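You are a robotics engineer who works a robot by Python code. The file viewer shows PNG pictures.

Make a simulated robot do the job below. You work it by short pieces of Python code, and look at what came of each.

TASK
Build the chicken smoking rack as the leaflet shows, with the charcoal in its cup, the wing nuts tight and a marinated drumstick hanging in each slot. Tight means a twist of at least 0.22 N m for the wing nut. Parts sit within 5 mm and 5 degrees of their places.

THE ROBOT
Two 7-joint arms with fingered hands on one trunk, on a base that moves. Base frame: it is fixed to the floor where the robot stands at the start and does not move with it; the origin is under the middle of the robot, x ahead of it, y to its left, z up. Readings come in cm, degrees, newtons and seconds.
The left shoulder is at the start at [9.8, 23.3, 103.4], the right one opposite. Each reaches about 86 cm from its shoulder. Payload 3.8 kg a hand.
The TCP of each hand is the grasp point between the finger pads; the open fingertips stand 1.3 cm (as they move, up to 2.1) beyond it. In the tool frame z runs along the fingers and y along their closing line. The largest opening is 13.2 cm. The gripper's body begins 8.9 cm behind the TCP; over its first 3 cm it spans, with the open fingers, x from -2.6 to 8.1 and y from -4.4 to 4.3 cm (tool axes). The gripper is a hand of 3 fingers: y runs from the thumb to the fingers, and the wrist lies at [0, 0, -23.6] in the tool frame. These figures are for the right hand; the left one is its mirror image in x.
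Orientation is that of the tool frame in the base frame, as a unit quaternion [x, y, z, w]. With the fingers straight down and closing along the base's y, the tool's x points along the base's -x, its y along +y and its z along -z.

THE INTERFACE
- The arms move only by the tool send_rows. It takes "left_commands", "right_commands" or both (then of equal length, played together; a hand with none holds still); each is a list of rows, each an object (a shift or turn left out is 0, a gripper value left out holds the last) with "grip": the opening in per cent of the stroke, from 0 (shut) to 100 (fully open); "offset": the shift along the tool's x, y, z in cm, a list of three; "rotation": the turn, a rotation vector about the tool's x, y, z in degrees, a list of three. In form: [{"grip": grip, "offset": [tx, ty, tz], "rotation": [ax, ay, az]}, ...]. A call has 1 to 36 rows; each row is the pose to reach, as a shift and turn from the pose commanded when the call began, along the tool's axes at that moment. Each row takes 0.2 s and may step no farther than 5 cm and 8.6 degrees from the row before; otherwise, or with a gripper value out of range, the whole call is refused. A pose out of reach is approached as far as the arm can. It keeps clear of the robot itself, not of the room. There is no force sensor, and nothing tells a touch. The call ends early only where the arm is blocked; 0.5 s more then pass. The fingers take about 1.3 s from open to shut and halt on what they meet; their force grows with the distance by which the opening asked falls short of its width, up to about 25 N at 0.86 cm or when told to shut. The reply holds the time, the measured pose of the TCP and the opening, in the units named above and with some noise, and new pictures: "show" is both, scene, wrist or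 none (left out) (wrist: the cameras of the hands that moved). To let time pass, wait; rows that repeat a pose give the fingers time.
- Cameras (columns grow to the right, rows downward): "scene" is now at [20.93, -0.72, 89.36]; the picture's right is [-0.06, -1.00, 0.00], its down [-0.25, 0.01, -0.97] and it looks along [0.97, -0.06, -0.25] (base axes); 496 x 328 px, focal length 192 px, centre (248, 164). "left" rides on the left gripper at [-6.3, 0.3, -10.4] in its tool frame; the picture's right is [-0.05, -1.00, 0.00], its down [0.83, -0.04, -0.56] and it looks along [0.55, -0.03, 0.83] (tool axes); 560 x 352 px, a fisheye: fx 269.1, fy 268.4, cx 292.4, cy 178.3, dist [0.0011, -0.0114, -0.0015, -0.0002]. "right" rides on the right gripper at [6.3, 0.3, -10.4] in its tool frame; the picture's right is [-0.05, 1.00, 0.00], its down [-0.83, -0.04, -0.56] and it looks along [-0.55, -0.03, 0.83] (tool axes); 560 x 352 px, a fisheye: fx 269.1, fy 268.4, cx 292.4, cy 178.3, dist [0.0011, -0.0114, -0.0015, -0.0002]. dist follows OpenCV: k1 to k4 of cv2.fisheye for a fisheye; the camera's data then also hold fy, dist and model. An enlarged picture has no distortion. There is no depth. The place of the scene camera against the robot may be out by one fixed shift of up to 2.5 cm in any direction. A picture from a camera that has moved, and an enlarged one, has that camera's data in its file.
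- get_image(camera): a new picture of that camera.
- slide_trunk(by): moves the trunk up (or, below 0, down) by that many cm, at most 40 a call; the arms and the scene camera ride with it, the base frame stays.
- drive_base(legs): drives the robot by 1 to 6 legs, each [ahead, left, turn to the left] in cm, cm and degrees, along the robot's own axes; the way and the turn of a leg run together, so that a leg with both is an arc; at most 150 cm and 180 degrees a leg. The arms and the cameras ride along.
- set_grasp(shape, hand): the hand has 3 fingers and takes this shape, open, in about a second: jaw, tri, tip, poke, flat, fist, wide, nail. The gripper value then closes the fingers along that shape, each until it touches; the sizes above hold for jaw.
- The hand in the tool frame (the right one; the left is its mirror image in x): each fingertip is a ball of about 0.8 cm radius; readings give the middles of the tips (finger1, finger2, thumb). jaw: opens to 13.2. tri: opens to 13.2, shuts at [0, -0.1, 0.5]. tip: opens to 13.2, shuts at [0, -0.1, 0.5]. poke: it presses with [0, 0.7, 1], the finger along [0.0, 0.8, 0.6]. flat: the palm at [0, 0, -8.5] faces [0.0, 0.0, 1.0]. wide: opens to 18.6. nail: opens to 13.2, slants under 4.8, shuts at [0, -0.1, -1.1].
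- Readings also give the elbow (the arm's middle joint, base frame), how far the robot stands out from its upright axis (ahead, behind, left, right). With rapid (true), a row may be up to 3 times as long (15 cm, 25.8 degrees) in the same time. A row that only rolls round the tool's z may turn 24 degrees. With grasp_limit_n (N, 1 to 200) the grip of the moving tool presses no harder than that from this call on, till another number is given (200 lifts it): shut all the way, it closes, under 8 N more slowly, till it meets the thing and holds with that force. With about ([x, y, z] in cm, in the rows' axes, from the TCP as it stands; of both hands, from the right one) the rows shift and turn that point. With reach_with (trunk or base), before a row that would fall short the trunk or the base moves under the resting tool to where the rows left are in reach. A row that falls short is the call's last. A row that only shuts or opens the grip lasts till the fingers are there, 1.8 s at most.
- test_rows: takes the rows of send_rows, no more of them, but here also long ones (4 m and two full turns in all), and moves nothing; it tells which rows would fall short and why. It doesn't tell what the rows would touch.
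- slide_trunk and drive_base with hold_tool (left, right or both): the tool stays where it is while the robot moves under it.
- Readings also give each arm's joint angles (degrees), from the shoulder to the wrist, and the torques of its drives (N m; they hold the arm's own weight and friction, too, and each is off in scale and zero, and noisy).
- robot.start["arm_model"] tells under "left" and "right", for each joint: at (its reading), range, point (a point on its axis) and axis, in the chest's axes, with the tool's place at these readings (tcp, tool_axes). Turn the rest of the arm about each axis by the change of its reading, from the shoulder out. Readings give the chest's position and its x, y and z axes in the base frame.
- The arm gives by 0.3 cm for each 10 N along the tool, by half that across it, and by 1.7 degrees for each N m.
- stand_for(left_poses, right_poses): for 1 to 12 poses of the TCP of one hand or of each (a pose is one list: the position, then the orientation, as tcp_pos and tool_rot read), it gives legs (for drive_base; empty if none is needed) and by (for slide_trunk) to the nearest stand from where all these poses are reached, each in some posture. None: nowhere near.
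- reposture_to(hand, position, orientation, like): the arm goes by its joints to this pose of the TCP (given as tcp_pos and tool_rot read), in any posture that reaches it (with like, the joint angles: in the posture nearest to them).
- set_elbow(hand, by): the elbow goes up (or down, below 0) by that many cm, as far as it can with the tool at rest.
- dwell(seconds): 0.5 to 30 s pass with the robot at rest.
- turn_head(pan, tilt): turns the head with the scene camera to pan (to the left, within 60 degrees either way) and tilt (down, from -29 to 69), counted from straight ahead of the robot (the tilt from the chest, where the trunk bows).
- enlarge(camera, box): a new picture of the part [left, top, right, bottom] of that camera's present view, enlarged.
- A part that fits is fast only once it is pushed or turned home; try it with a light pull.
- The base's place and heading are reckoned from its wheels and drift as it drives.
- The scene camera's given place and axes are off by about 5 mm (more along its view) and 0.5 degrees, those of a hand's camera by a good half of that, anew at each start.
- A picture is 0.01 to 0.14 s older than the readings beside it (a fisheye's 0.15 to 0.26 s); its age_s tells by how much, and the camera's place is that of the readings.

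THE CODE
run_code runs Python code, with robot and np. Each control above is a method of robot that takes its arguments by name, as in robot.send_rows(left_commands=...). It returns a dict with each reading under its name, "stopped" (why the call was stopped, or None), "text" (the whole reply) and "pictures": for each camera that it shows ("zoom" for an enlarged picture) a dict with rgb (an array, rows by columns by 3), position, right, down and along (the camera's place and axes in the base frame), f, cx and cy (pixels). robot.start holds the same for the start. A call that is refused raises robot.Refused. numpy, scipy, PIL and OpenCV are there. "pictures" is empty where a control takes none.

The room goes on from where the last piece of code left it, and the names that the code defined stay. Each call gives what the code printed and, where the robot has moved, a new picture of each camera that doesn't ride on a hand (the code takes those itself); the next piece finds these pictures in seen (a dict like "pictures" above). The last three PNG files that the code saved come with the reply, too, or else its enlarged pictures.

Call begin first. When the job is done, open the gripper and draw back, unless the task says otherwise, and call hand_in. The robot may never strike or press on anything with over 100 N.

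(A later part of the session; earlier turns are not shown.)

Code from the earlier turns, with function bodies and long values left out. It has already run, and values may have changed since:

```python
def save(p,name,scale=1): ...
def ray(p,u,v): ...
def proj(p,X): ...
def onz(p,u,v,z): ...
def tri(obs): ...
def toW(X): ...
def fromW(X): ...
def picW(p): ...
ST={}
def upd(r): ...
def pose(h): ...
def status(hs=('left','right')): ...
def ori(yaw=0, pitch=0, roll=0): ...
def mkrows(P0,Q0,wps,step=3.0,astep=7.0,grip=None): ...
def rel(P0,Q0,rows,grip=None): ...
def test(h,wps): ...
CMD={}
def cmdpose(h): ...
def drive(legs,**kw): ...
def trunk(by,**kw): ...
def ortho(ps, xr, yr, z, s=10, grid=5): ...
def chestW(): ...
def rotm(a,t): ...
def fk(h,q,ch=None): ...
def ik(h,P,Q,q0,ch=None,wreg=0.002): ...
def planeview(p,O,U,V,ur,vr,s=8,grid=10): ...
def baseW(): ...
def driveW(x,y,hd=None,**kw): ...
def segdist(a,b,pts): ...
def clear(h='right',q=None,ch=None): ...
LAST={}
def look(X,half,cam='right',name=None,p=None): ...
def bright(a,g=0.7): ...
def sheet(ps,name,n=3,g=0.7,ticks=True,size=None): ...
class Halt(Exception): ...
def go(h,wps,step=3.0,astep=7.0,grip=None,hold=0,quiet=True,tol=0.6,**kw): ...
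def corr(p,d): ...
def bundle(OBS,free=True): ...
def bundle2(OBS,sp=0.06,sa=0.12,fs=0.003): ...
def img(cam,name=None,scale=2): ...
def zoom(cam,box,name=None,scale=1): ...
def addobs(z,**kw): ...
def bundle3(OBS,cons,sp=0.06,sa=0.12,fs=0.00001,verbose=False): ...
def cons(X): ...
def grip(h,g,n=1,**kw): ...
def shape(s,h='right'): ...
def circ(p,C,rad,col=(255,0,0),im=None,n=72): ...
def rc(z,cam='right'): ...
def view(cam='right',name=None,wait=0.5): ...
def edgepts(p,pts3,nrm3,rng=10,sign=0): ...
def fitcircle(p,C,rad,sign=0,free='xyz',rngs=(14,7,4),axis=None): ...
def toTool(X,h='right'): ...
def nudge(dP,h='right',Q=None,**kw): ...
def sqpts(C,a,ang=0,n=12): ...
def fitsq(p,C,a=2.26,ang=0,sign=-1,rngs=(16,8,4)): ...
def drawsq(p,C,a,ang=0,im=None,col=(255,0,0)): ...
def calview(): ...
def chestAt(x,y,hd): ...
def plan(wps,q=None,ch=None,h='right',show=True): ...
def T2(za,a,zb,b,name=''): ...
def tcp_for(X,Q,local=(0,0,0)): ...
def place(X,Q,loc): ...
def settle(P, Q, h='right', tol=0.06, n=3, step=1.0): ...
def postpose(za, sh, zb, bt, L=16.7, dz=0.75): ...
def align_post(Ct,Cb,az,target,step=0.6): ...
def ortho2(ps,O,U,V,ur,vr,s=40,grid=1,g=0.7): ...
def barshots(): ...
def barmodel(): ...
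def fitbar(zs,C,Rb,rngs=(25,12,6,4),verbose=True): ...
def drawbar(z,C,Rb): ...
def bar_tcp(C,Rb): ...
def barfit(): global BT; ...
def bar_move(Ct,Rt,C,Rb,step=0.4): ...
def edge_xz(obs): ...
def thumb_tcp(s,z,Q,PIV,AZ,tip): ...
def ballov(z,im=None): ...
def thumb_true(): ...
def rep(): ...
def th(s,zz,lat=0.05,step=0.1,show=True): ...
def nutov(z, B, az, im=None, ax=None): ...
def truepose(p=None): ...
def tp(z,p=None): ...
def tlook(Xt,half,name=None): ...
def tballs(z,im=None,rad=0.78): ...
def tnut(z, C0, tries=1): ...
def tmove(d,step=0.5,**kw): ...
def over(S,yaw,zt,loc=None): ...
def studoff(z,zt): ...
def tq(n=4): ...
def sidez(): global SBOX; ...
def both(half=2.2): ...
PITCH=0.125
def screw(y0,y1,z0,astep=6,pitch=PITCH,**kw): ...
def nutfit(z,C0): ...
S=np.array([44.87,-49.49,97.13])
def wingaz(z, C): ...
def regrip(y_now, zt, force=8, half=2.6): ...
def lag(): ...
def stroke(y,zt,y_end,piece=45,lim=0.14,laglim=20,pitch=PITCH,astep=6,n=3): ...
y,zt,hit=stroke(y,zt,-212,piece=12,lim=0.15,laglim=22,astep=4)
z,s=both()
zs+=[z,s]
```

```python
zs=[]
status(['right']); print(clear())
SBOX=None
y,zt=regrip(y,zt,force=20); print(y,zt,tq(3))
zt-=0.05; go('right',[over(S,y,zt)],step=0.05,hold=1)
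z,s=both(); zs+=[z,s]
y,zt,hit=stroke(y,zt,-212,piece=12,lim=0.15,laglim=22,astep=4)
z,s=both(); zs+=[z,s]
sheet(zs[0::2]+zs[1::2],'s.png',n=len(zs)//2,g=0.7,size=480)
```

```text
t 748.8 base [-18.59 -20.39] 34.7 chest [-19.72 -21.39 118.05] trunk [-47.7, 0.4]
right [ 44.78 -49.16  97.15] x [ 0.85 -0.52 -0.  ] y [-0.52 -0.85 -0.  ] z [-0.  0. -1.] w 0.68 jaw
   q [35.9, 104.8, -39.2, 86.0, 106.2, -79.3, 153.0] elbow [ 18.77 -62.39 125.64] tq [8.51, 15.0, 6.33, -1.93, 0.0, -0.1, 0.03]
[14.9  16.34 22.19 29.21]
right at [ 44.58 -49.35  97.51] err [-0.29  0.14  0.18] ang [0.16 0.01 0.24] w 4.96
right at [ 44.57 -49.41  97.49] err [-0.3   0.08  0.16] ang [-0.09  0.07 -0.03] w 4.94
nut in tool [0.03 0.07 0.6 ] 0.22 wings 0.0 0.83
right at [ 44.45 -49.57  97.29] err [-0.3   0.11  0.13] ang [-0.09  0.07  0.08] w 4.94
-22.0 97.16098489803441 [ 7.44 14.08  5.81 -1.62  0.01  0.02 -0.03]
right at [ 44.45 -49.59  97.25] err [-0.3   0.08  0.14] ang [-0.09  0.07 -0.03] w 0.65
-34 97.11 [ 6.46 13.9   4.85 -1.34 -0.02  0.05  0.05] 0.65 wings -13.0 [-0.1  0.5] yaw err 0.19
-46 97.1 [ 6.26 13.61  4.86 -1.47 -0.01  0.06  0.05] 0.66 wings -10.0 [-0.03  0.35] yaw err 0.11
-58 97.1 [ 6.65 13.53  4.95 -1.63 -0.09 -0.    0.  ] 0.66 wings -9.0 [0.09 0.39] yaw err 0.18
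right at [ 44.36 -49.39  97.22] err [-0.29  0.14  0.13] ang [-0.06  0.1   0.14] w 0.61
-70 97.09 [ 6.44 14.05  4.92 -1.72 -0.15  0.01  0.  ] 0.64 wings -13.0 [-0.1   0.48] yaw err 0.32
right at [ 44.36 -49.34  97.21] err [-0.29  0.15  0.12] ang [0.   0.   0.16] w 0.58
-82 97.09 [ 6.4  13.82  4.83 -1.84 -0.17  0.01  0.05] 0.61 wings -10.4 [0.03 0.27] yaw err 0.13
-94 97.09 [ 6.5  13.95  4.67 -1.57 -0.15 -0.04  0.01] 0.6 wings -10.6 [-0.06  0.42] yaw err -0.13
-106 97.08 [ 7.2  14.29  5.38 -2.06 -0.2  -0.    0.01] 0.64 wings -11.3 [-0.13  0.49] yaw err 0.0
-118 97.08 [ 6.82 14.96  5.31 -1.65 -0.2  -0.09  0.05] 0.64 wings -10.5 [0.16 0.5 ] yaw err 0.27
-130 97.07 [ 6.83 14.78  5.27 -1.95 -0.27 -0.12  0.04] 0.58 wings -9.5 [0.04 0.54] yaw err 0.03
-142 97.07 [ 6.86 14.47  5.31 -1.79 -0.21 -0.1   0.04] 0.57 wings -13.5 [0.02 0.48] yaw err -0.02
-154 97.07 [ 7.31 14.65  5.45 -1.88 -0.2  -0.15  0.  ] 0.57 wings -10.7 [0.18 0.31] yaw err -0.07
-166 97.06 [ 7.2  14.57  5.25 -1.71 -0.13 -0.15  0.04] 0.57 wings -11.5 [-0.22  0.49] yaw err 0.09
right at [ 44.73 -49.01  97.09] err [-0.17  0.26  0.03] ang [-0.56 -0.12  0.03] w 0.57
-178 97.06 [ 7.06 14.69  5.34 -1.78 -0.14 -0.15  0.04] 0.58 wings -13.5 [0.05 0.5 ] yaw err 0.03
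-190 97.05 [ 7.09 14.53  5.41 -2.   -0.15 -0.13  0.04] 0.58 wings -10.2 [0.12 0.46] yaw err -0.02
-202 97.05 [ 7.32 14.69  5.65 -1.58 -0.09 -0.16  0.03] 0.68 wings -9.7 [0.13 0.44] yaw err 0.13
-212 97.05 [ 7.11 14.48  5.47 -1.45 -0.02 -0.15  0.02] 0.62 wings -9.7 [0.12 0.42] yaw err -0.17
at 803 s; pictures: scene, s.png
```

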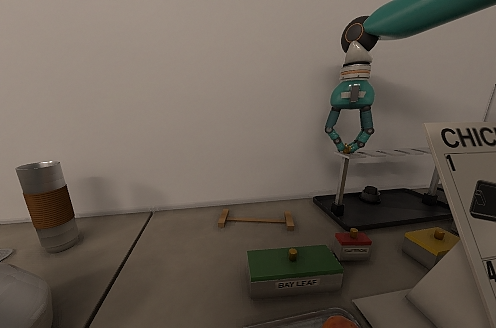

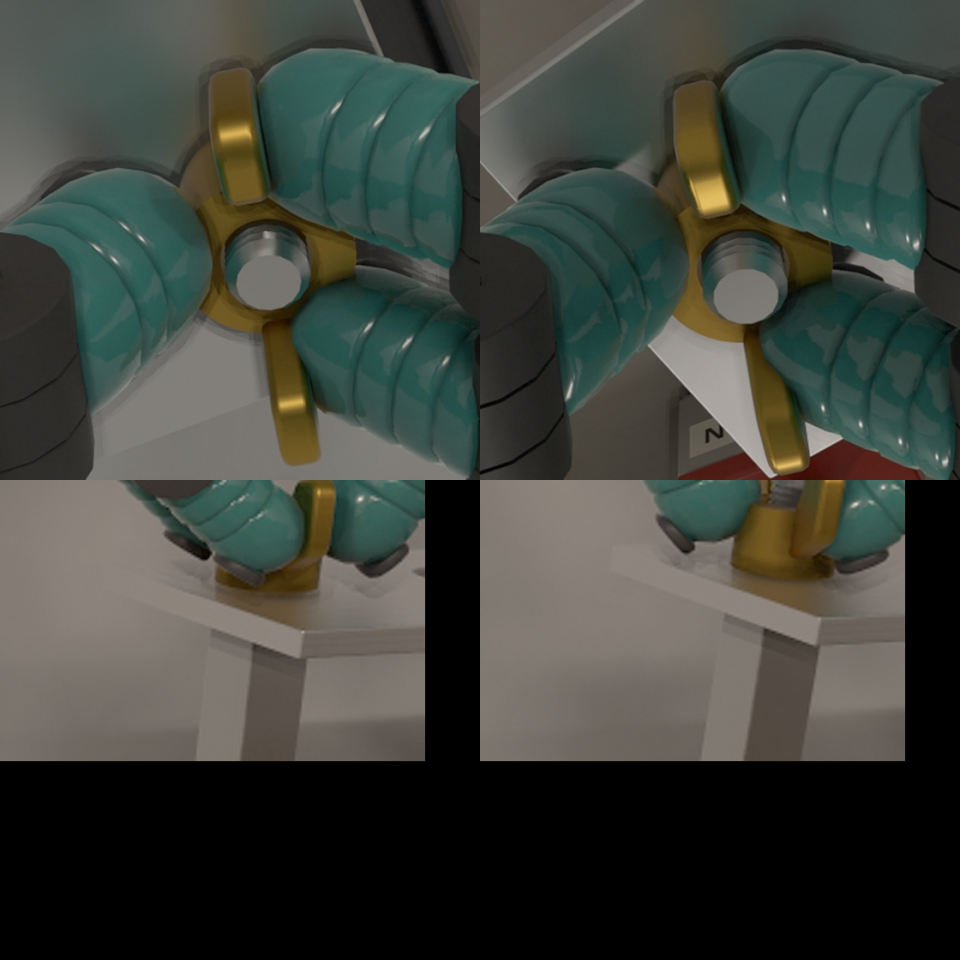

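```python
grip('right',38)
zs=[]
go('right',[(np.array([S[0],S[1],zt+0.15]),ori(y))],step=0.3,hold=1)
SBOX=None
z,s=both(); zs+=[z,s]
p=LAST['scene']; u,v=proj(p,S+[0,0,-0.6]); zs.append(zoom('scene',[round(u-12),round(v-10),round(u+12),round(v+6)]))
go('right',[(np.array([S[0],S[1],zt+0.15]),ori(yy)) for yy in (-170,-115)],astep=8,hold=1)
z,s=both(); zs+=[z]; zB=z
C,e=nutfit(z,[0.05,0.05,0.45]); print(C,e, fitcircle(z,C+[0,0,-0.45],0.3,free='xyz',rngs=(20,10,4)))
sheet(zs,'s.png',n=2,g=0.6)
```

```text
[0.01 0.12 0.54] 0.35914105704506694 (array([-0.11,  0.11,  0.24]), 0.3, 0.2645085385846263)
at 809 s; pictures: scene, s.png
```

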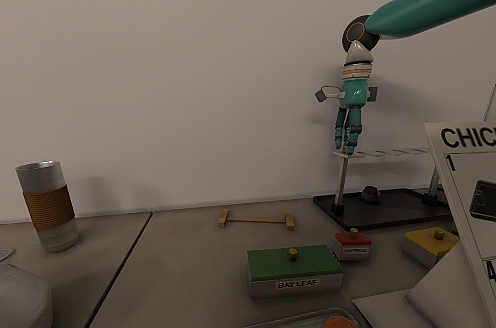

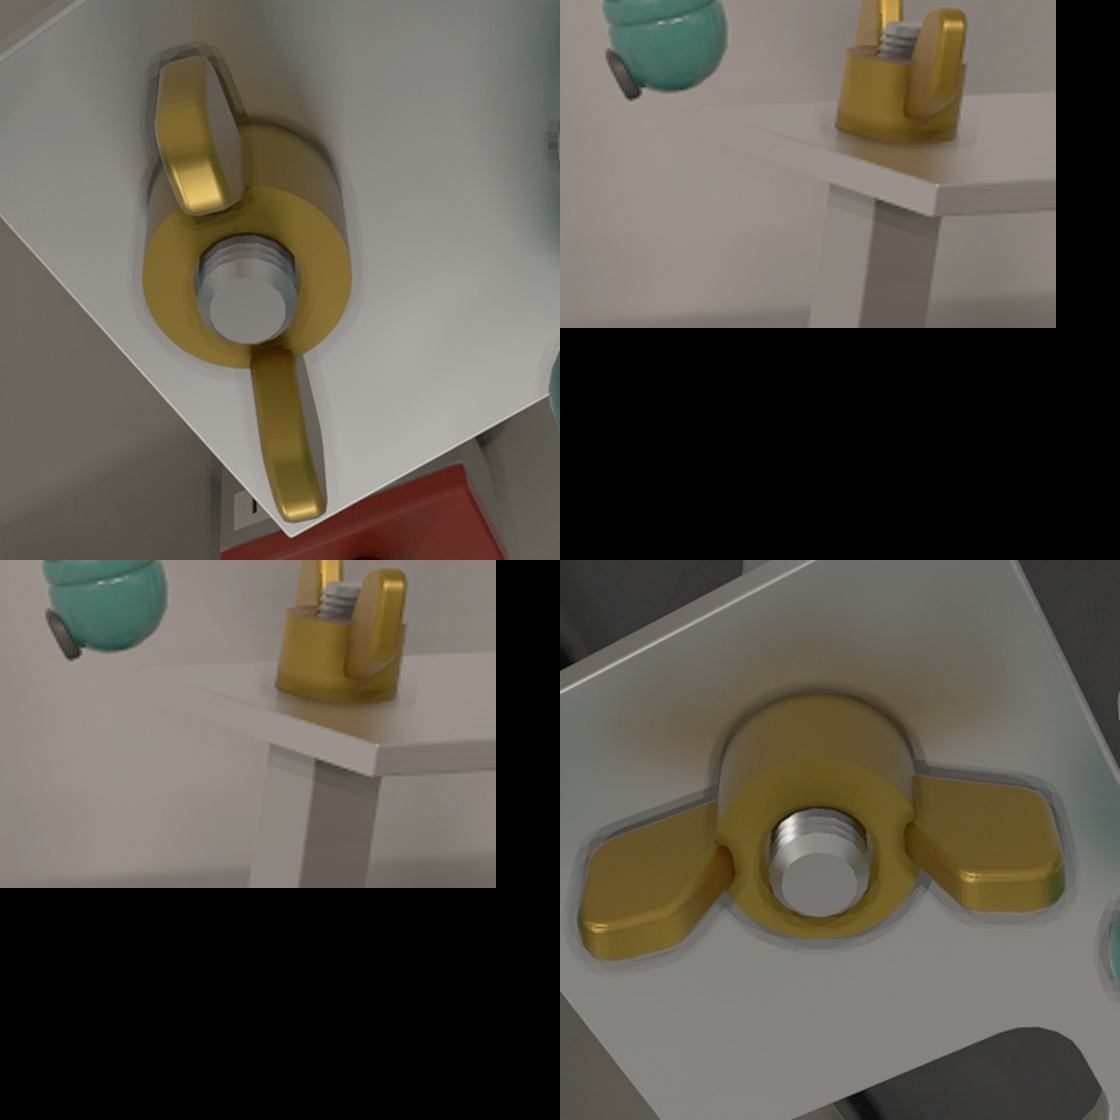

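```python
def regrip2(yb,zt,force=20,half=2.6,ztop=0.45):
    go('right',[(np.array([S[0],S[1],zt]),ori(yb))],astep=8.3,step=0.3,hold=1)
    view(); z=tlook([0.06,0.1,0.6],half); C,e=nutfit(z,[0.05,0.05,0.5]); az,sc=wingaz(z,C)
    print('nut in tool',C,round(e,2),'wings',round(az,1),round(sc,2))
    if e>0.8 or sc<0.6 or np.hypot(C[0]-0.06,C[1]-0.05)>0.35: save(circ(z,C,0.84),'err.png'); raise Halt('nut not as expected')
    yb=yb-az; zt2=zt-(C[2]-ztop)
    go('right',[over(S,yb,zt2)],step=0.3,hold=1)
    grip('right',0,grasp_limit_n=force)
    return yb,zt2
zs=[]
y,zt=regrip2(-22,zt+0.15); print(y,zt,tq(3))
z,s=both(); zs+=[z,s]
y,zt,hit=stroke(y,zt,-212,piece=12,lim=0.15,laglim=22,astep=4,pitch=0.06)
z,s=both(); zs+=[z,s]
sheet(zs[0::2]+zs[1::2],'s.png',n=len(zs)//2,g=0.7,size=480)
```

```text
nut in tool [-0.02  0.01  0.54] 0.44 wings 2.0 0.83
-24.0 97.10256391185459 [ 7.28 14.72  5.84 -1.67 -0.06 -0.01  0.  ]
-36 97.1 [ 7.24 14.79  5.66 -1.9  -0.09  0.03  0.03] 0.61 wings -15.5 [-0.21  0.39] yaw err 0.08
right at [ 44.34 -49.6   97.28] err [-0.34  0.    0.18] ang [-0.16  0.01  0.22] w 0.6
-48 97.1 [ 7.02 14.92  5.73 -1.98 -0.11 -0.    0.04] 0.6 wings -12.5 [-0.12  0.38] yaw err 0.24
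-60 97.1 [ 7.03 14.95  5.39 -2.1  -0.19 -0.09  0.05] 0.56 wings -12.8 [-0.09  0.4 ] yaw err 0.07
-72 97.09 [ 6.98 14.9   5.41 -1.82 -0.28 -0.11  0.06] 0.62 wings -15.0 [-0.07  0.33] yaw err -0.15
right at [ 44.36 -49.31  97.14] err [-0.29  0.17  0.05] ang [-0.04  0.11  0.02] w 0.62
-84 97.09 [ 6.6  15.44  5.03 -2.48 -0.62 -0.25  0.08] 0.62 wings -12.0 [0.15 0.42] yaw err 0.0
-96 97.09 [ 6.37 15.48  4.97 -2.36 -0.58 -0.38  0.09] 0.61 wings -12.5 [0.11 0.41] yaw err -0.05
-108 97.09 [ 6.4  15.66  4.93 -2.47 -0.64 -0.37  0.1 ] 0.58 wings -12.7 [0.01 0.36] yaw err -0.06
right at [ 44.4  -49.23  97.12] err [-0.3   0.12  0.03] ang [ 0.13 -0.22 -0.07] w 0.57
-120 97.09 [ 6.12 15.65  4.92 -2.32 -0.65 -0.43  0.1 ] 0.57 wings -14.6 [-0.25  0.3 ] yaw err -0.03
right at [ 44.46 -49.16  97.21] err [-0.27  0.15  0.13] ang [ 0.11 -0.    0.23] w 0.57
-132 97.08 [ 6.18 15.69  4.57 -2.53 -0.68 -0.46  0.14] 0.57 wings -13.4 [-0.03  0.33] yaw err 0.02
right at [ 44.49 -49.16  97.21] err [-0.28  0.12  0.13] ang [0.26 0.2  0.31] w 0.57
-144 97.08 [ 5.76 16.    4.22 -2.89 -0.86 -0.75  0.19] 0.53 wings -15.0 [-0.06  0.29] yaw err 0.42
at 842 s; pictures: scene, s.png
```

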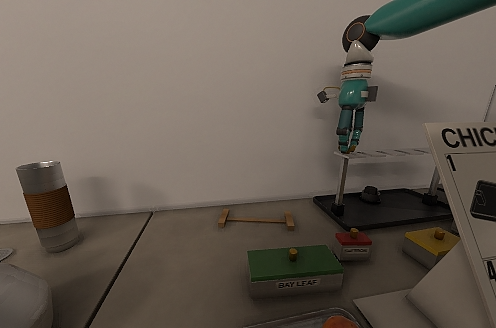

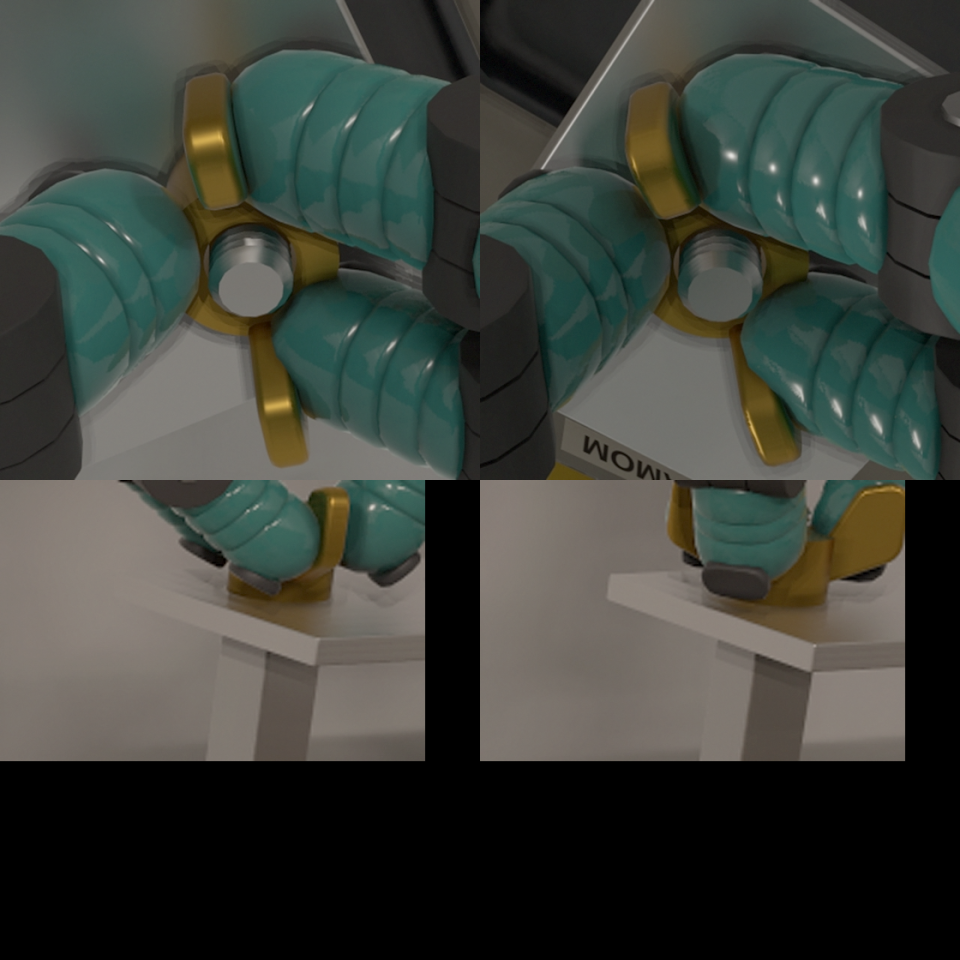

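```python
def wrench(t,t0,h='right'):
    q=np.array(ST[h+'_joint angles'],float); P,M,pts,ax=fk(h,q,chestW()); X=P
    A=np.array([np.r_[np.cross(a_,(X-p_)/100),a_[2]] for p_,a_ in zip(pts,ax)])
    w=1/np.array([0.4,0.5,0.4,0.25,0.05,0.05,0.02])
    f=np.linalg.lstsq(A*w[:,None],(np.array(t)-t0)*w,rcond=None)[0]
    return f   # force (N) and twist (N m) that the hand exerts
t0=np.array([7.4,14.7,5.8,-1.7,-0.06,-0.08,0.0])
t=tq(4); print(t,wrench(t,t0))
```

```text
[ 5.85 15.91  4.12 -2.87 -0.9  -0.73  0.15] [-0.4  -4.64 -0.68 -0.15]
at 844 s; pictures: scene
```

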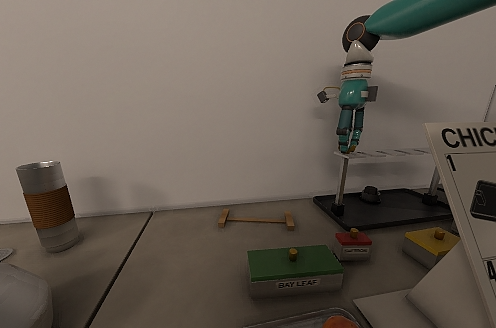

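```python
def relieve(y,zt,k=0.03,tol=1.5,n=4):
    global S
    for i in range(n):
        t=tq(3); f=wrench(t,t0)
        if np.hypot(f[0],f[1])<tol: break
        d=-k*f[:2]; d*=min(1,0.15/np.linalg.norm(d)); S=S+np.r_[d,0]
        go('right',[over(S,y,zt)],step=0.05,hold=1,tol=0.8)
    return t,f
def tighten(y,zt,y_end,goal=0.33,piece=8):
    while y>y_end+0.1:
        y1=max(y-piece,y_end); zt=screw(y,y1,zt,pitch=0.06,astep=3,tol=0.8); y=y1
        t,f=relieve(y,zt); az,C,z=lag()
        print(round(y),'tq7',round(t[6],3),'F',f[:3],'S',S[:2],'w',ST['right_grip_width'],'wings',round(az,1))
        if t[6]>goal or abs(az)>32 or np.linalg.norm(f[:3])>8: break
    return y,zt
grip('right',0,grasp_limit_n=200)
print(relieve(y,zt),S)
zs=[]
z,s=both(); zs+=[z,s]
y,zt=tighten(y,zt,-184,goal=0.30)
z,s=both(); zs+=[z,s]
sheet(zs[0::2]+zs[1::2],'s.png',n=len(zs)//2,g=0.7,size=480)
```

```text
right at [ 44.49 -49.12  97.21] err [-0.29  0.03  0.13] ang [0.27 0.31 0.47] w 0.57
(array([ 6.79, 14.9 ,  5.12, -1.68, -0.15, -0.24,  0.11]), array([-0.34, -0.76, -0.9 , -0.11])) [ 44.9  -49.19  97.13]
-152 tq7 0.16 F [-0.78 -0.14 -1.  ] S [ 44.9  -49.19] w 0.5 wings -14.0
right at [ 44.7  -48.75  97.26] err [-0.16  0.22  0.18] ang [0.14 0.08 0.35] w 0.56
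right at [ 44.72 -48.75  97.26] err [-0.19  0.22  0.18] ang [0.14 0.08 0.35] w 0.56
-160 tq7 0.177 F [-1.27  0.31 -0.34] S [ 44.95 -49.19] w 0.56 wings -16.2
-168 tq7 0.203 F [-1.11  0.25 -0.98] S [ 44.95 -49.19] w 0.58 wings -15.7
-176 tq7 0.22 F [-1.32  0.45 -0.82] S [ 45.02 -49.22] w 0.63 wings -16.7
right at [ 44.79 -49.13  97.23] err [-0.36 -0.15  0.15] ang [0.05 0.1  0.55] w 0.6
-184 tq7 0.213 F [-1.07 -0.29 -3.11] S [ 45.09 -49.19] w 0.6 wings -18.0
at 875 s; pictures: scene, s.png
```

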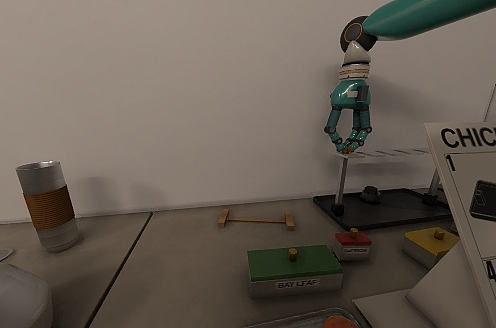

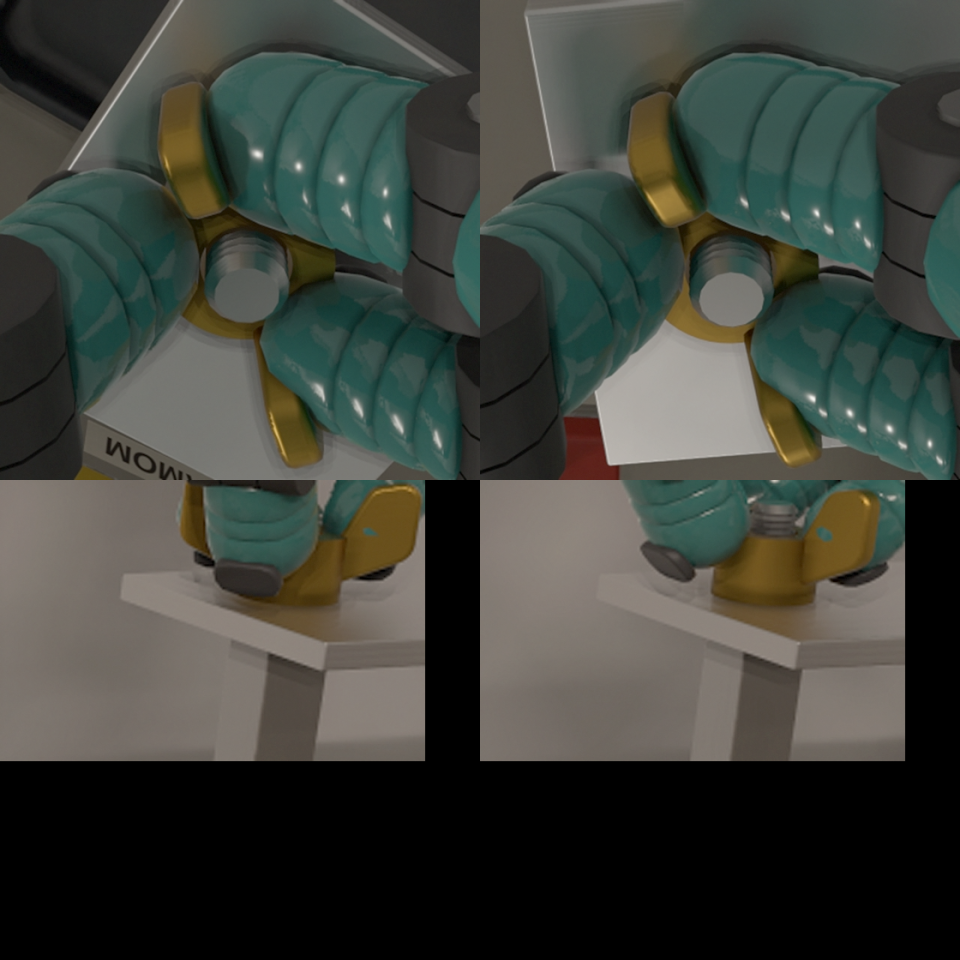

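```python
zs=[]
y,zt=tighten(y,zt,-205,goal=0.31,piece=7)
z,s=both(); zs+=[z,s]
print(tq(6),ST['right_joint angles'])
sheet(zs[0::2]+zs[1::2],'s.png',n=2,g=0.7)
```

```text
right at [ 44.83 -49.15  97.25] err [-0.35 -0.17  0.18] ang [-0.08 -0.35  0.65] w 0.59
right at [ 44.82 -49.07  97.4 ] err [-0.41 -0.03  0.33] ang [-0.02 -0.26  0.76] w 0.59
-191 tq7 0.297 F [-1.21  0.76 -1.66] S [ 45.14 -49.25] w 0.59 wings -20.0
right at [ 45.1  -48.94  97.23] err [-0.21  0.15  0.16] ang [ 0.03 -0.16  0.62] w 0.6
right at [ 45.13 -48.94  97.22] err [-0.23  0.18  0.15] ang [ 0.03 -0.16  0.62] w 0.59
right at [ 45.18 -49.05  97.29] err [-0.22  0.11  0.22] ang [ 0.09 -0.06  0.62] w 0.59
-198 tq7 0.307 F [-0.85  0.8  -3.12] S [ 45.29 -49.35] w 0.57 wings -21.5
-205 tq7 0.22 F [-1.15  0.72 -3.08] S [ 45.47 -49.45] w 0.47 wings -27.9
[ 6.63 13.01  4.62 -1.07  0.26 -0.19  0.22] [30.3, 104.6, -31.4, 84.9, 105.8, -80.5, 145.3]
at 902 s; pictures: scene, s.png
```

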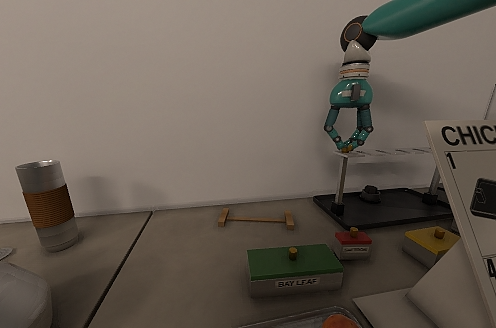

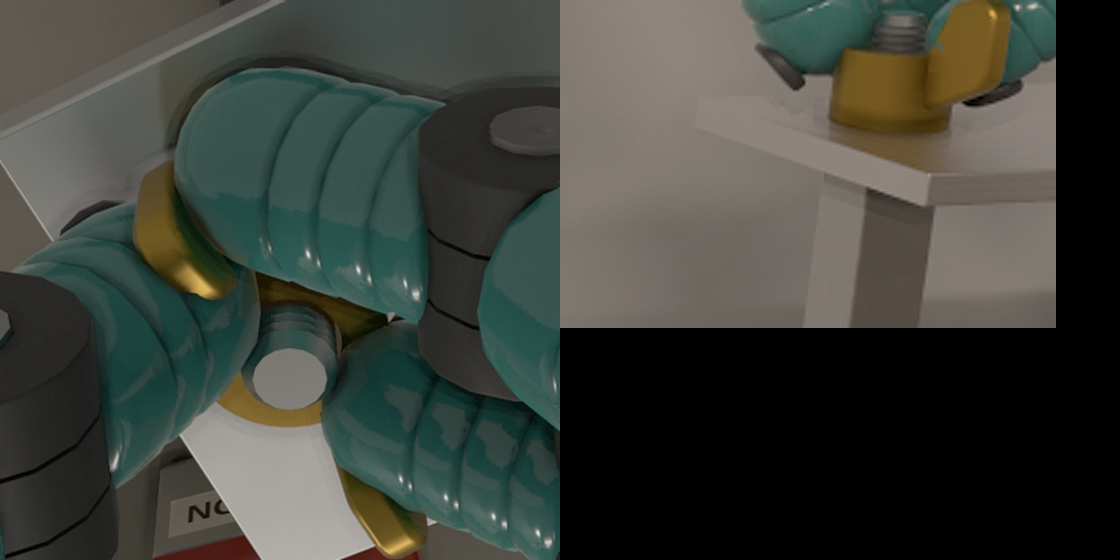

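```python
go('right',[over(S,-195,zt+0.05)],astep=3,hold=1,tol=0.8); print(tq(2)); y=-195
grip('right',38)
S=np.array([45.05,-49.5,97.13])
go('right',[(np.array([S[0],S[1],97.5]),ori(y))],step=0.3,hold=1,tol=0.8)
zs=[]
z,s=both(2.6); C,e=nutfit(z,[0.05,0.05,0.8]); az,sc=wingaz(z,C); print(C,e,az,sc); zs+=[circ(z,C,0.84),s]
view('right','a0.png')
sheet(zs,'s.png',n=2,g=0.7); status(['right'])
```

```text
right at [ 45.22 -49.18  97.36] err [-0.35  0.07  0.24] ang [-0.03  0.16 -0.35] w 0.42
[ 7.01 13.12  4.98 -1.35  0.03  0.   -0.07]
right at [ 44.72 -49.48  97.67] err [-0.33  0.02  0.17] ang [-0.1   0.06 -0.21] w 5.04
[-0.04 -0.12  0.88] 0.2248470662721424 -18.5 0.9
t 907.6 base [-18.59 -20.39] 34.7 chest [-19.52 -21.13 117.7 ] trunk [-47.5, 0.7]
right [ 44.74 -49.48  97.64] x [ 0.96 -0.26 -0.  ] y [-0.26 -0.96  0.  ] z [-0. -0. -1.] w 5.04 jaw
   q [28.9, 106.3, -31.2, 86.3, 107.1, -79.6, 136.1] elbow [ 17.92 -61.91 125.63] tq [7.1, 14.29, 5.42, -1.57, -0.13, -0.03, 0.04]
at 908 s; pictures: scene, a0.png, s.png
```

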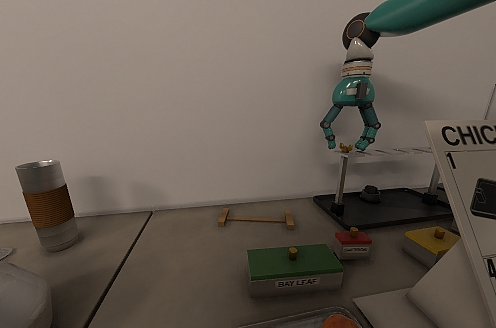

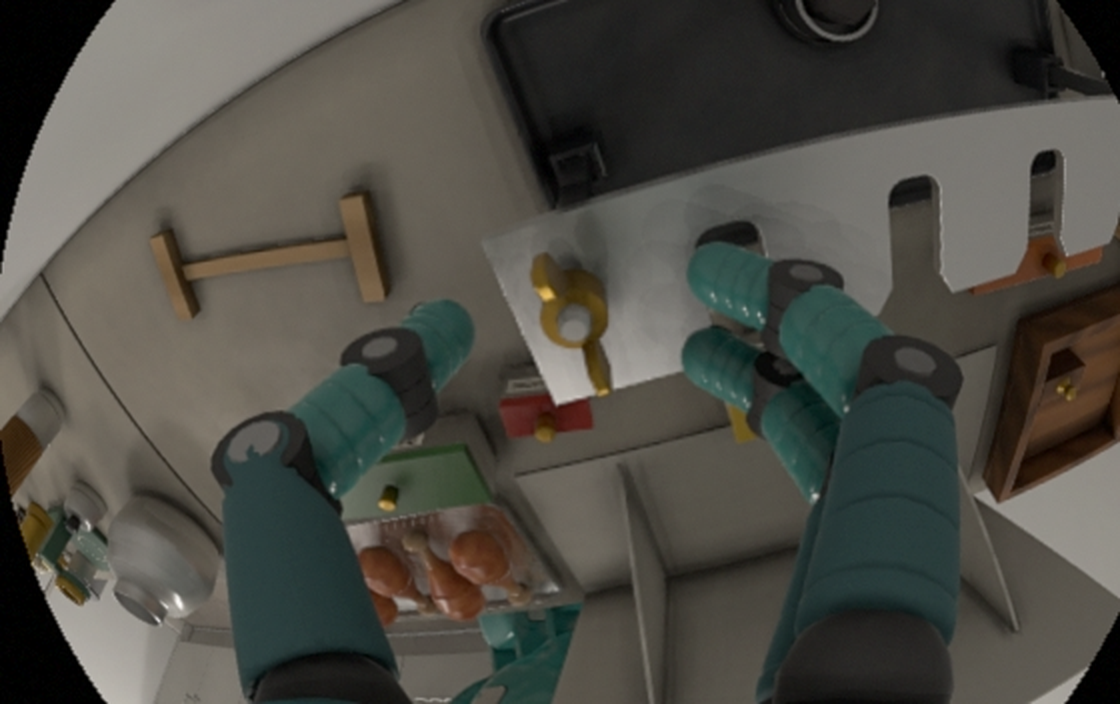

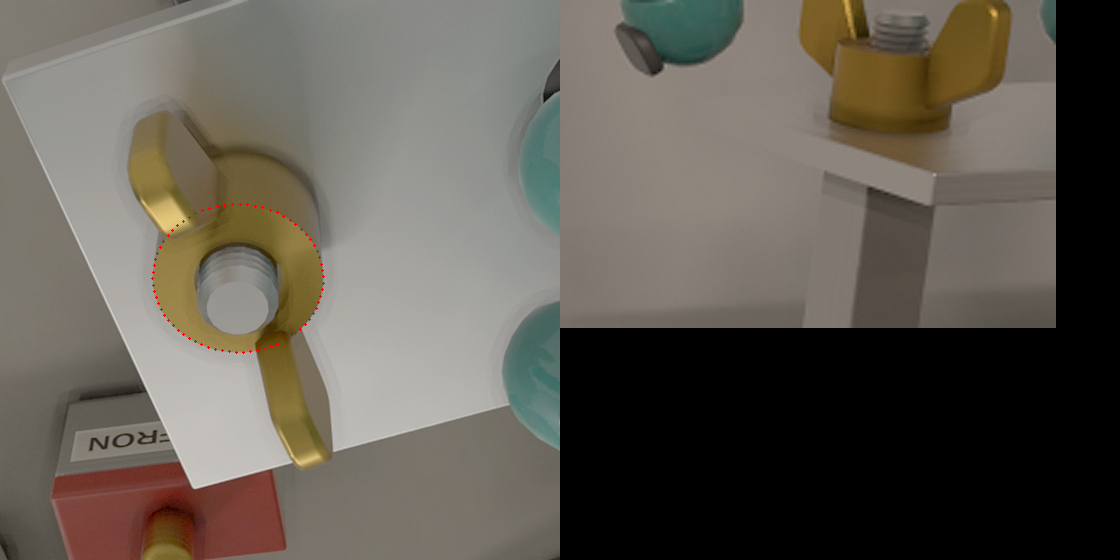

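```python
YN=-195-az; print(YN)
NT=np.array([0.6,-0.08,0.3]); y=YN+112; zt=97.32
go('right',[(np.array([S[0],S[1],97.5]),ori(yy)) for yy in (-150,-110,y)],astep=8,hold=1,tol=0.8)
go('right',[over(S,y,zt)],step=0.2,hold=1,tol=0.8)
view(); z=tlook([0.4,0,0.6],3.0); C,e=nutfit(z,[0.6,0,0.67]); az,sc=wingaz(z,C); print(C,e,az,sc)
d=ori(y).apply([C[0]-0.66,C[1]+0.03,0]); S=S+d; zt-=C[2]-0.67; print(S,zt)
go('right',[over(S,y,zt)],step=0.2,hold=1,tol=0.8)
t0=tq(5); print(t0)
zs=[]
grip('right',18,grasp_limit_n=200)
view(); z=tlook([0.4,0,0.6],3.0); C,e=nutfit(z,[0.6,0,0.67]); print(C,e,ST['right_fingertips']); zs.append(tballs(z,circ(z,C,0.84)))
zs.append(sidez())
sheet(zs,'s.png',n=2,g=0.8)
```

```text
-176.5
[-1.15 -0.27  3.91] 1.9454522561683771 -71.56912965529206 0.7333333333333333
[ 45.61 -51.24  97.13] 94.08026995515013
right at [ 45.25 -50.99  96.67] err [-0.69  0.75  2.59] ang [-0.69  1.73 -0.96] w 4.99
Traceback (most recent call last):
  File "code153", line 7, in <module>
    go('right',[over(S,y,zt)],step=0.2,hold=1,tol=0.8)
    ~~^^^^^^^^^^^^^^^^^^^^^^^^^^^^^^^^^^^^^^^^^^^^^^^^
  File "code21", line 20, in go
    if e>tol: raise Halt('pose error')
              ^^^^^^^^^^^^^^^^^^^^^^^^
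Halt: pose error
at 917 s; pictures: scene, 1929_zoom.png
```

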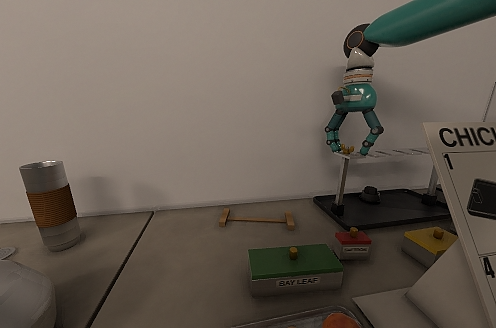

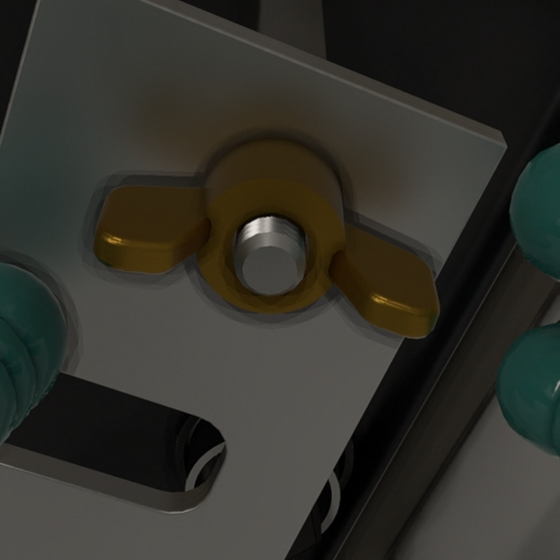

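```python
print(ST['right_joint torques'],ST['right_fingertips'],wrench(ST['right_joint torques'],np.array([7.4,14.7,5.8,-1.7,-0.06,-0.08,0.0])))
P0,Q0=CMD['right']; Pm,Qm=pose('right')
path=[(np.array([ (P0[0]+Pm[0])/2,(P0[1]+Pm[1])/2,95.6]),Q0),(np.array([Pm[0],Pm[1],97.2]),Q0),(np.array([Pm[0],Pm[1],98.5]),Q0),(np.array([Pm[0],Pm[1],100]),Q0),(np.array([Pm[0],Pm[1],101]),Q0)]
r=upd(robot.send_rows(right_commands=rel(P0,Q0,path,None))); CMD['right']=path[-1]
print(r['text'][:600]); status(['right'])
view('right','a0.png'); view('scene',wait=0); look([44.8,-64.8,88],24,cam='scene',name='a1.png')
```

```text
[-6.69, 2.05, -8.2, -2.9, -3.95, 1.68, -0.5] [[1.19, 3.24, 0.51], [-1.17, 3.29, 0.46], [-0.03, -3.37, 0.41]] [ 12.74 -11.5  -44.43   0.5 ]
time_s: 919.3
left_tcp_pos: [-1.78, -1.74, 110.14]
left_tool_rot: [0.965, -0.034, 0.258, 0.007]
left_grip_width: 13.19
left_shape: jaw
left_fingertips: [[-1.14, 7.49, 0.46], [1.24, 7.34, 0.54], [-0.05, -7.52, 0.48]]
left_joint angles: [85.2, 138.1, -83.0, 106.6, -38.7, 93.5, -12.5]
left_joint torques: [-1.3, 2.02, 6.05, -2.76, 0.23, 0.15, 0.2]
left_elbow: [-6.41, -29.97, 130.94]
right_tcp_pos: [108.98, 5.7, 101.25]
right_tool_rot: [0.117, 0.993, 0.0, 0.0]
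right_grip_width: 4.94
right_shape: jaw
right_fingertips: [[1.19, 3.24, 0.51], [-1.17, 3.29, 0.46], [-0.03, -3.37, 0.41]]
right_joint angles
t 919.3 base [-18.59 -20.39] 34.7 chest [-19.46 -21.17 117.69] trunk [-47.5, 0.7]
right [ 45.1  -50.96 101.25] x [-0.43  0.9   0.  ] y [0.9  0.43 0.  ] z [ 0.  0. -1.] w 4.94 jaw
   q [24.7, 109.7, -25.3, 83.6, 110.4, -82.5, 2.0] elbow [ 17.04 -62.23 127.54] tq [6.41, 14.62, 5.17, -2.27, -0.09, -0.01, 0.03]
at 920 s; pictures: scene, a0.png, a1.png
```

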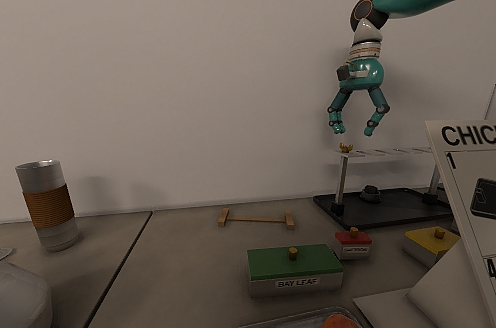

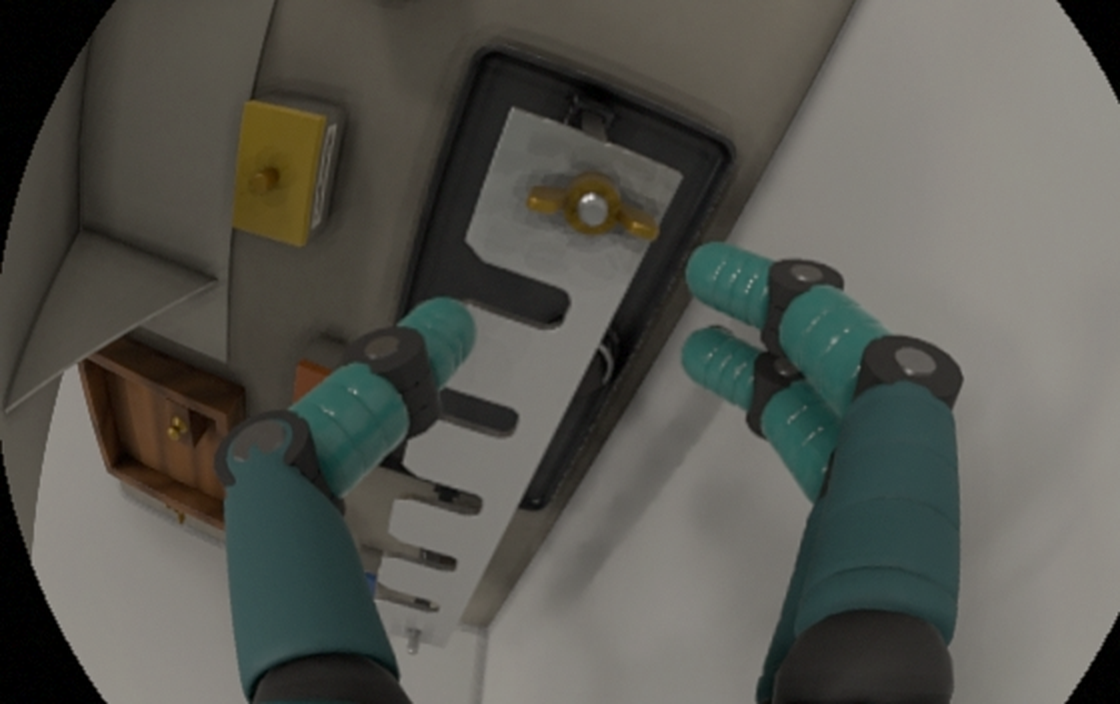

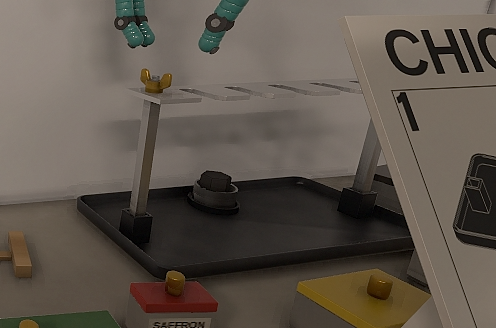

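```python
zs=[]
S=np.array([45.0,-49.5,97.13])
go('right',[(np.array([S[0],S[1],100.0]),ori(-64.5))],step=1,hold=1)
view(); z=look([44.8,-49.4,96.7],3.0); zs.append(z); zA=z
zs.append(look([44.8,-64.8,95.4],12)); 
SBOX=None; zs.append(sidez())
sheet(zs,'s.png',n=3,g=0.55)
```

```text
at 921 s; pictures: scene, s.png
```

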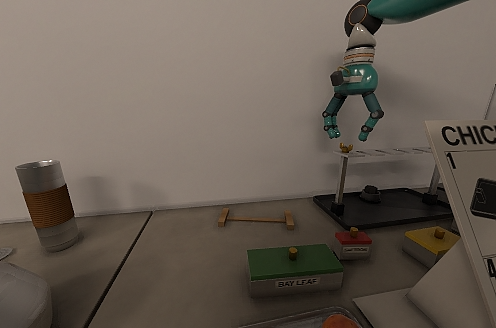

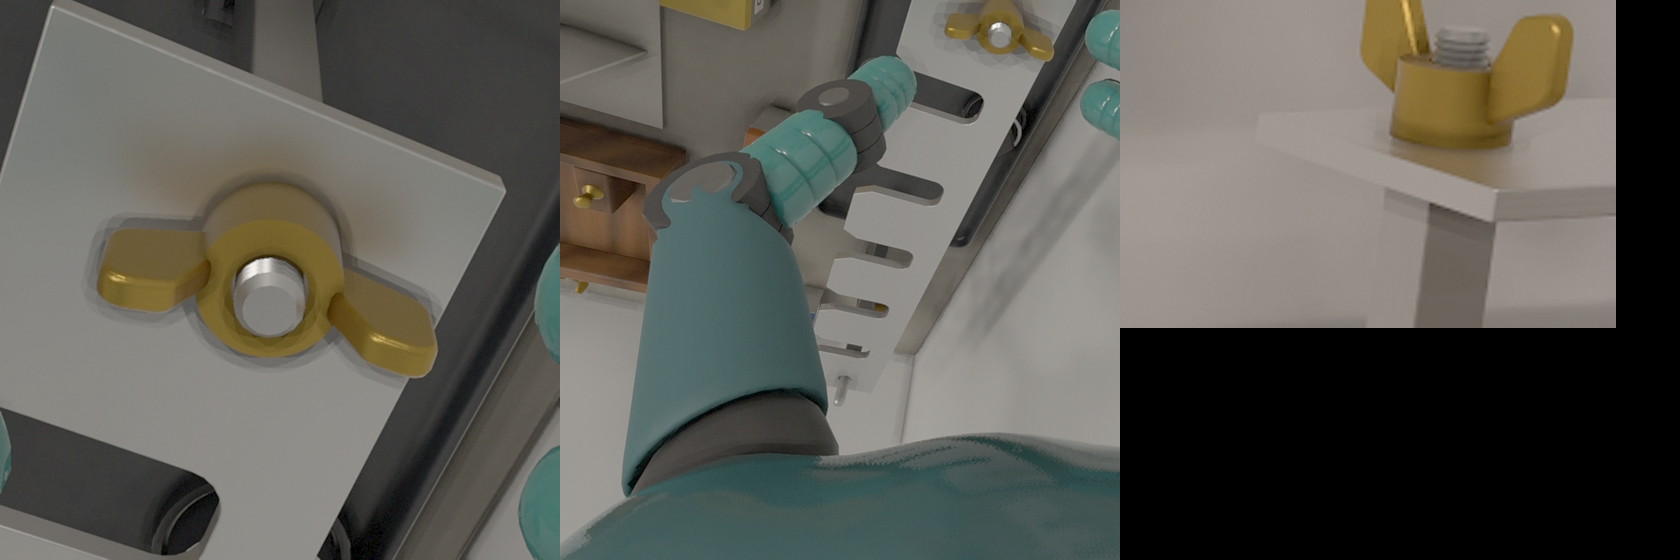

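```python
def stud_tool(z,C0):
    # top face of the stud (radius 0.3), height held; returns centre and fit error
    C,r,e=fitcircle(z,C0,0.3,free='xyr',rngs=(8,5,3)); return C,r,e
Xs=onz(zA,269,305,97.15); print(Xs, stud_tool(zA,Xs), truepose()[0], pose('right')[0], cmdpose('right')[0])
zt_=tp(zA); Ct=onz(zt_,269,305,truepose()[0][2]-97.15); print(Ct, fitcircle(zt_,Ct+[0,0,0.48],0.84,free='xyz',rngs=(6,4,3)))
save(nutov(zA,np.array([Xs[0],Xs[1],95.43]),3.5,im=circ(zA,Xs,0.3,col=(0,255,0),n=20)),'s.png',2)
```

```text
[ 44.68 -49.36  97.15] (array([ 44.69, -49.36,  97.15]), np.float64(0.3885415446093556), 0.26165145122461275) [ 44.76 -49.63  99.99] [ 44.81 -49.48 100.1 ] [ 45.  -49.5 100. ]
[0.28 0.04 2.84] (array([0.23, 0.05, 3.33]), 0.84, 0.2309930039199663)
at 921 s; pictures: s.png
```

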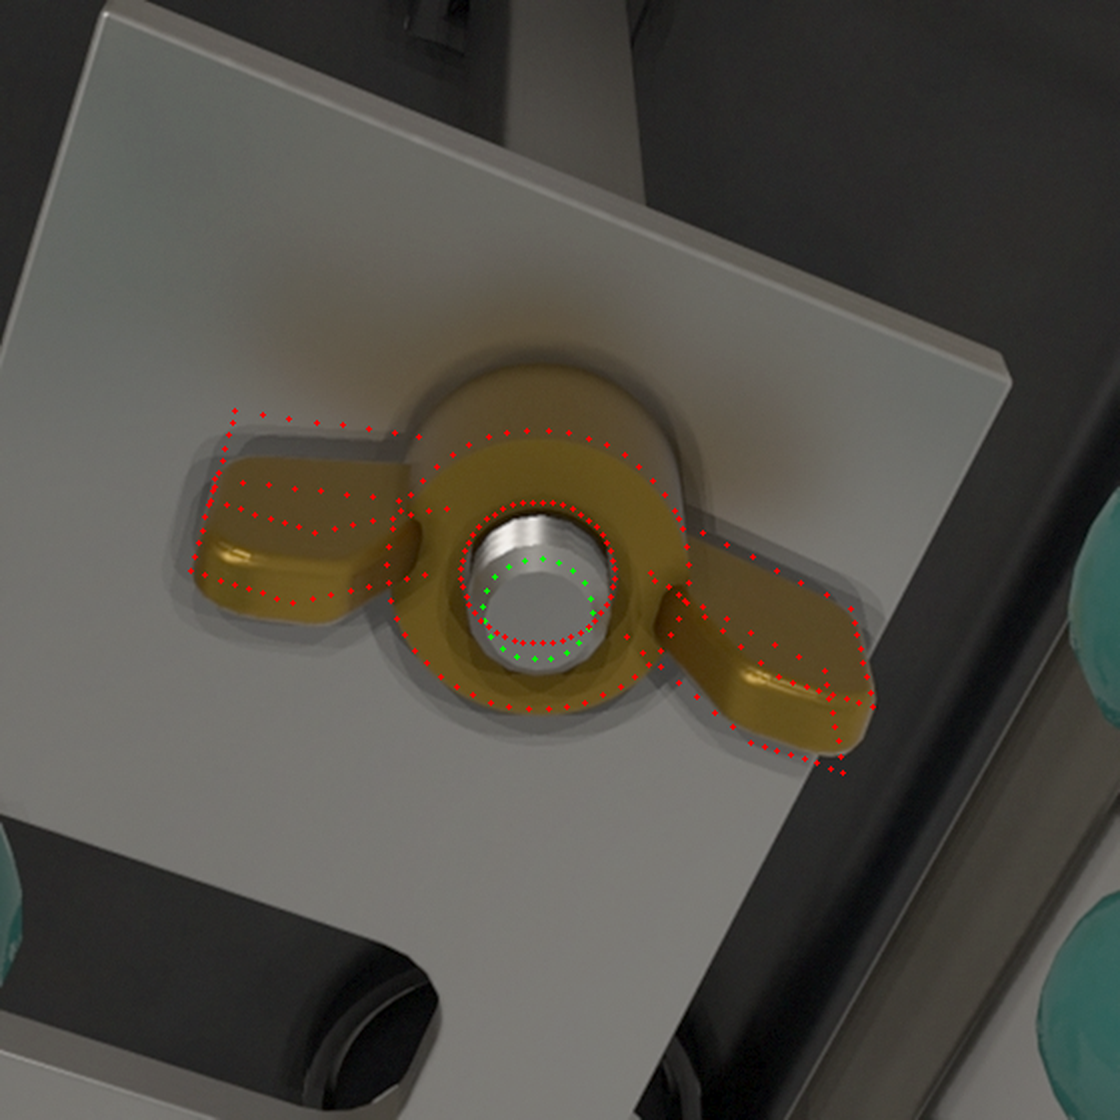

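```python
S=np.array([44.93,-49.35,97.13]); YN=-173; y=YN+112; zt=97.34
NT=np.array([0.6,-0.08,0.3])
go('right',[over(S,y,98.3)],step=0.6); go('right',[over(S,y,zt)],step=0.25,hold=1)
t0=tq(5); print(t0)
def forkview():
    view(); z=tlook([0.4,0,0.6],3.0); C,r,e=fitcircle(z,[0.66,-0.03,0.67],0.84,free='xyr',rngs=(14,7,4)); az,sc=wingaz(z,C)
    print('hub',C,round(r,2),round(e,2),'wings',round(az%180,1),round(sc,2),ST['right_fingertips']); return tballs(z,circ(z,C,r))
zs=[forkview()]
grip('right',20,grasp_limit_n=200)
zs+=[forkview(),sidez()]
sheet(zs,'s.png',n=3,g=0.8)
```

```text
right at [ 44.95 -49.8   97.4 ] err [-0.34  0.03  0.06] ang [ 0.06 -0.1   0.14] w 4.94
[ 7.12 14.96  5.58 -1.57 -0.04 -0.07  0.01]
hub [ 0.68 -0.05  0.67] 0.83 0.28 wings 112.5 1.0 [[1.19, 3.24, 0.51], [-1.17, 3.29, 0.46], [-0.03, -3.37, 0.41]]
hub [ 0.68 -0.05  0.67] 0.83 0.3 wings 112.0 1.0 [[1.29, 2.2, 0.49], [-1.22, 2.08, 0.48], [-0.04, -2.17, 0.36]]
at 929 s; pictures: scene, s.png
```

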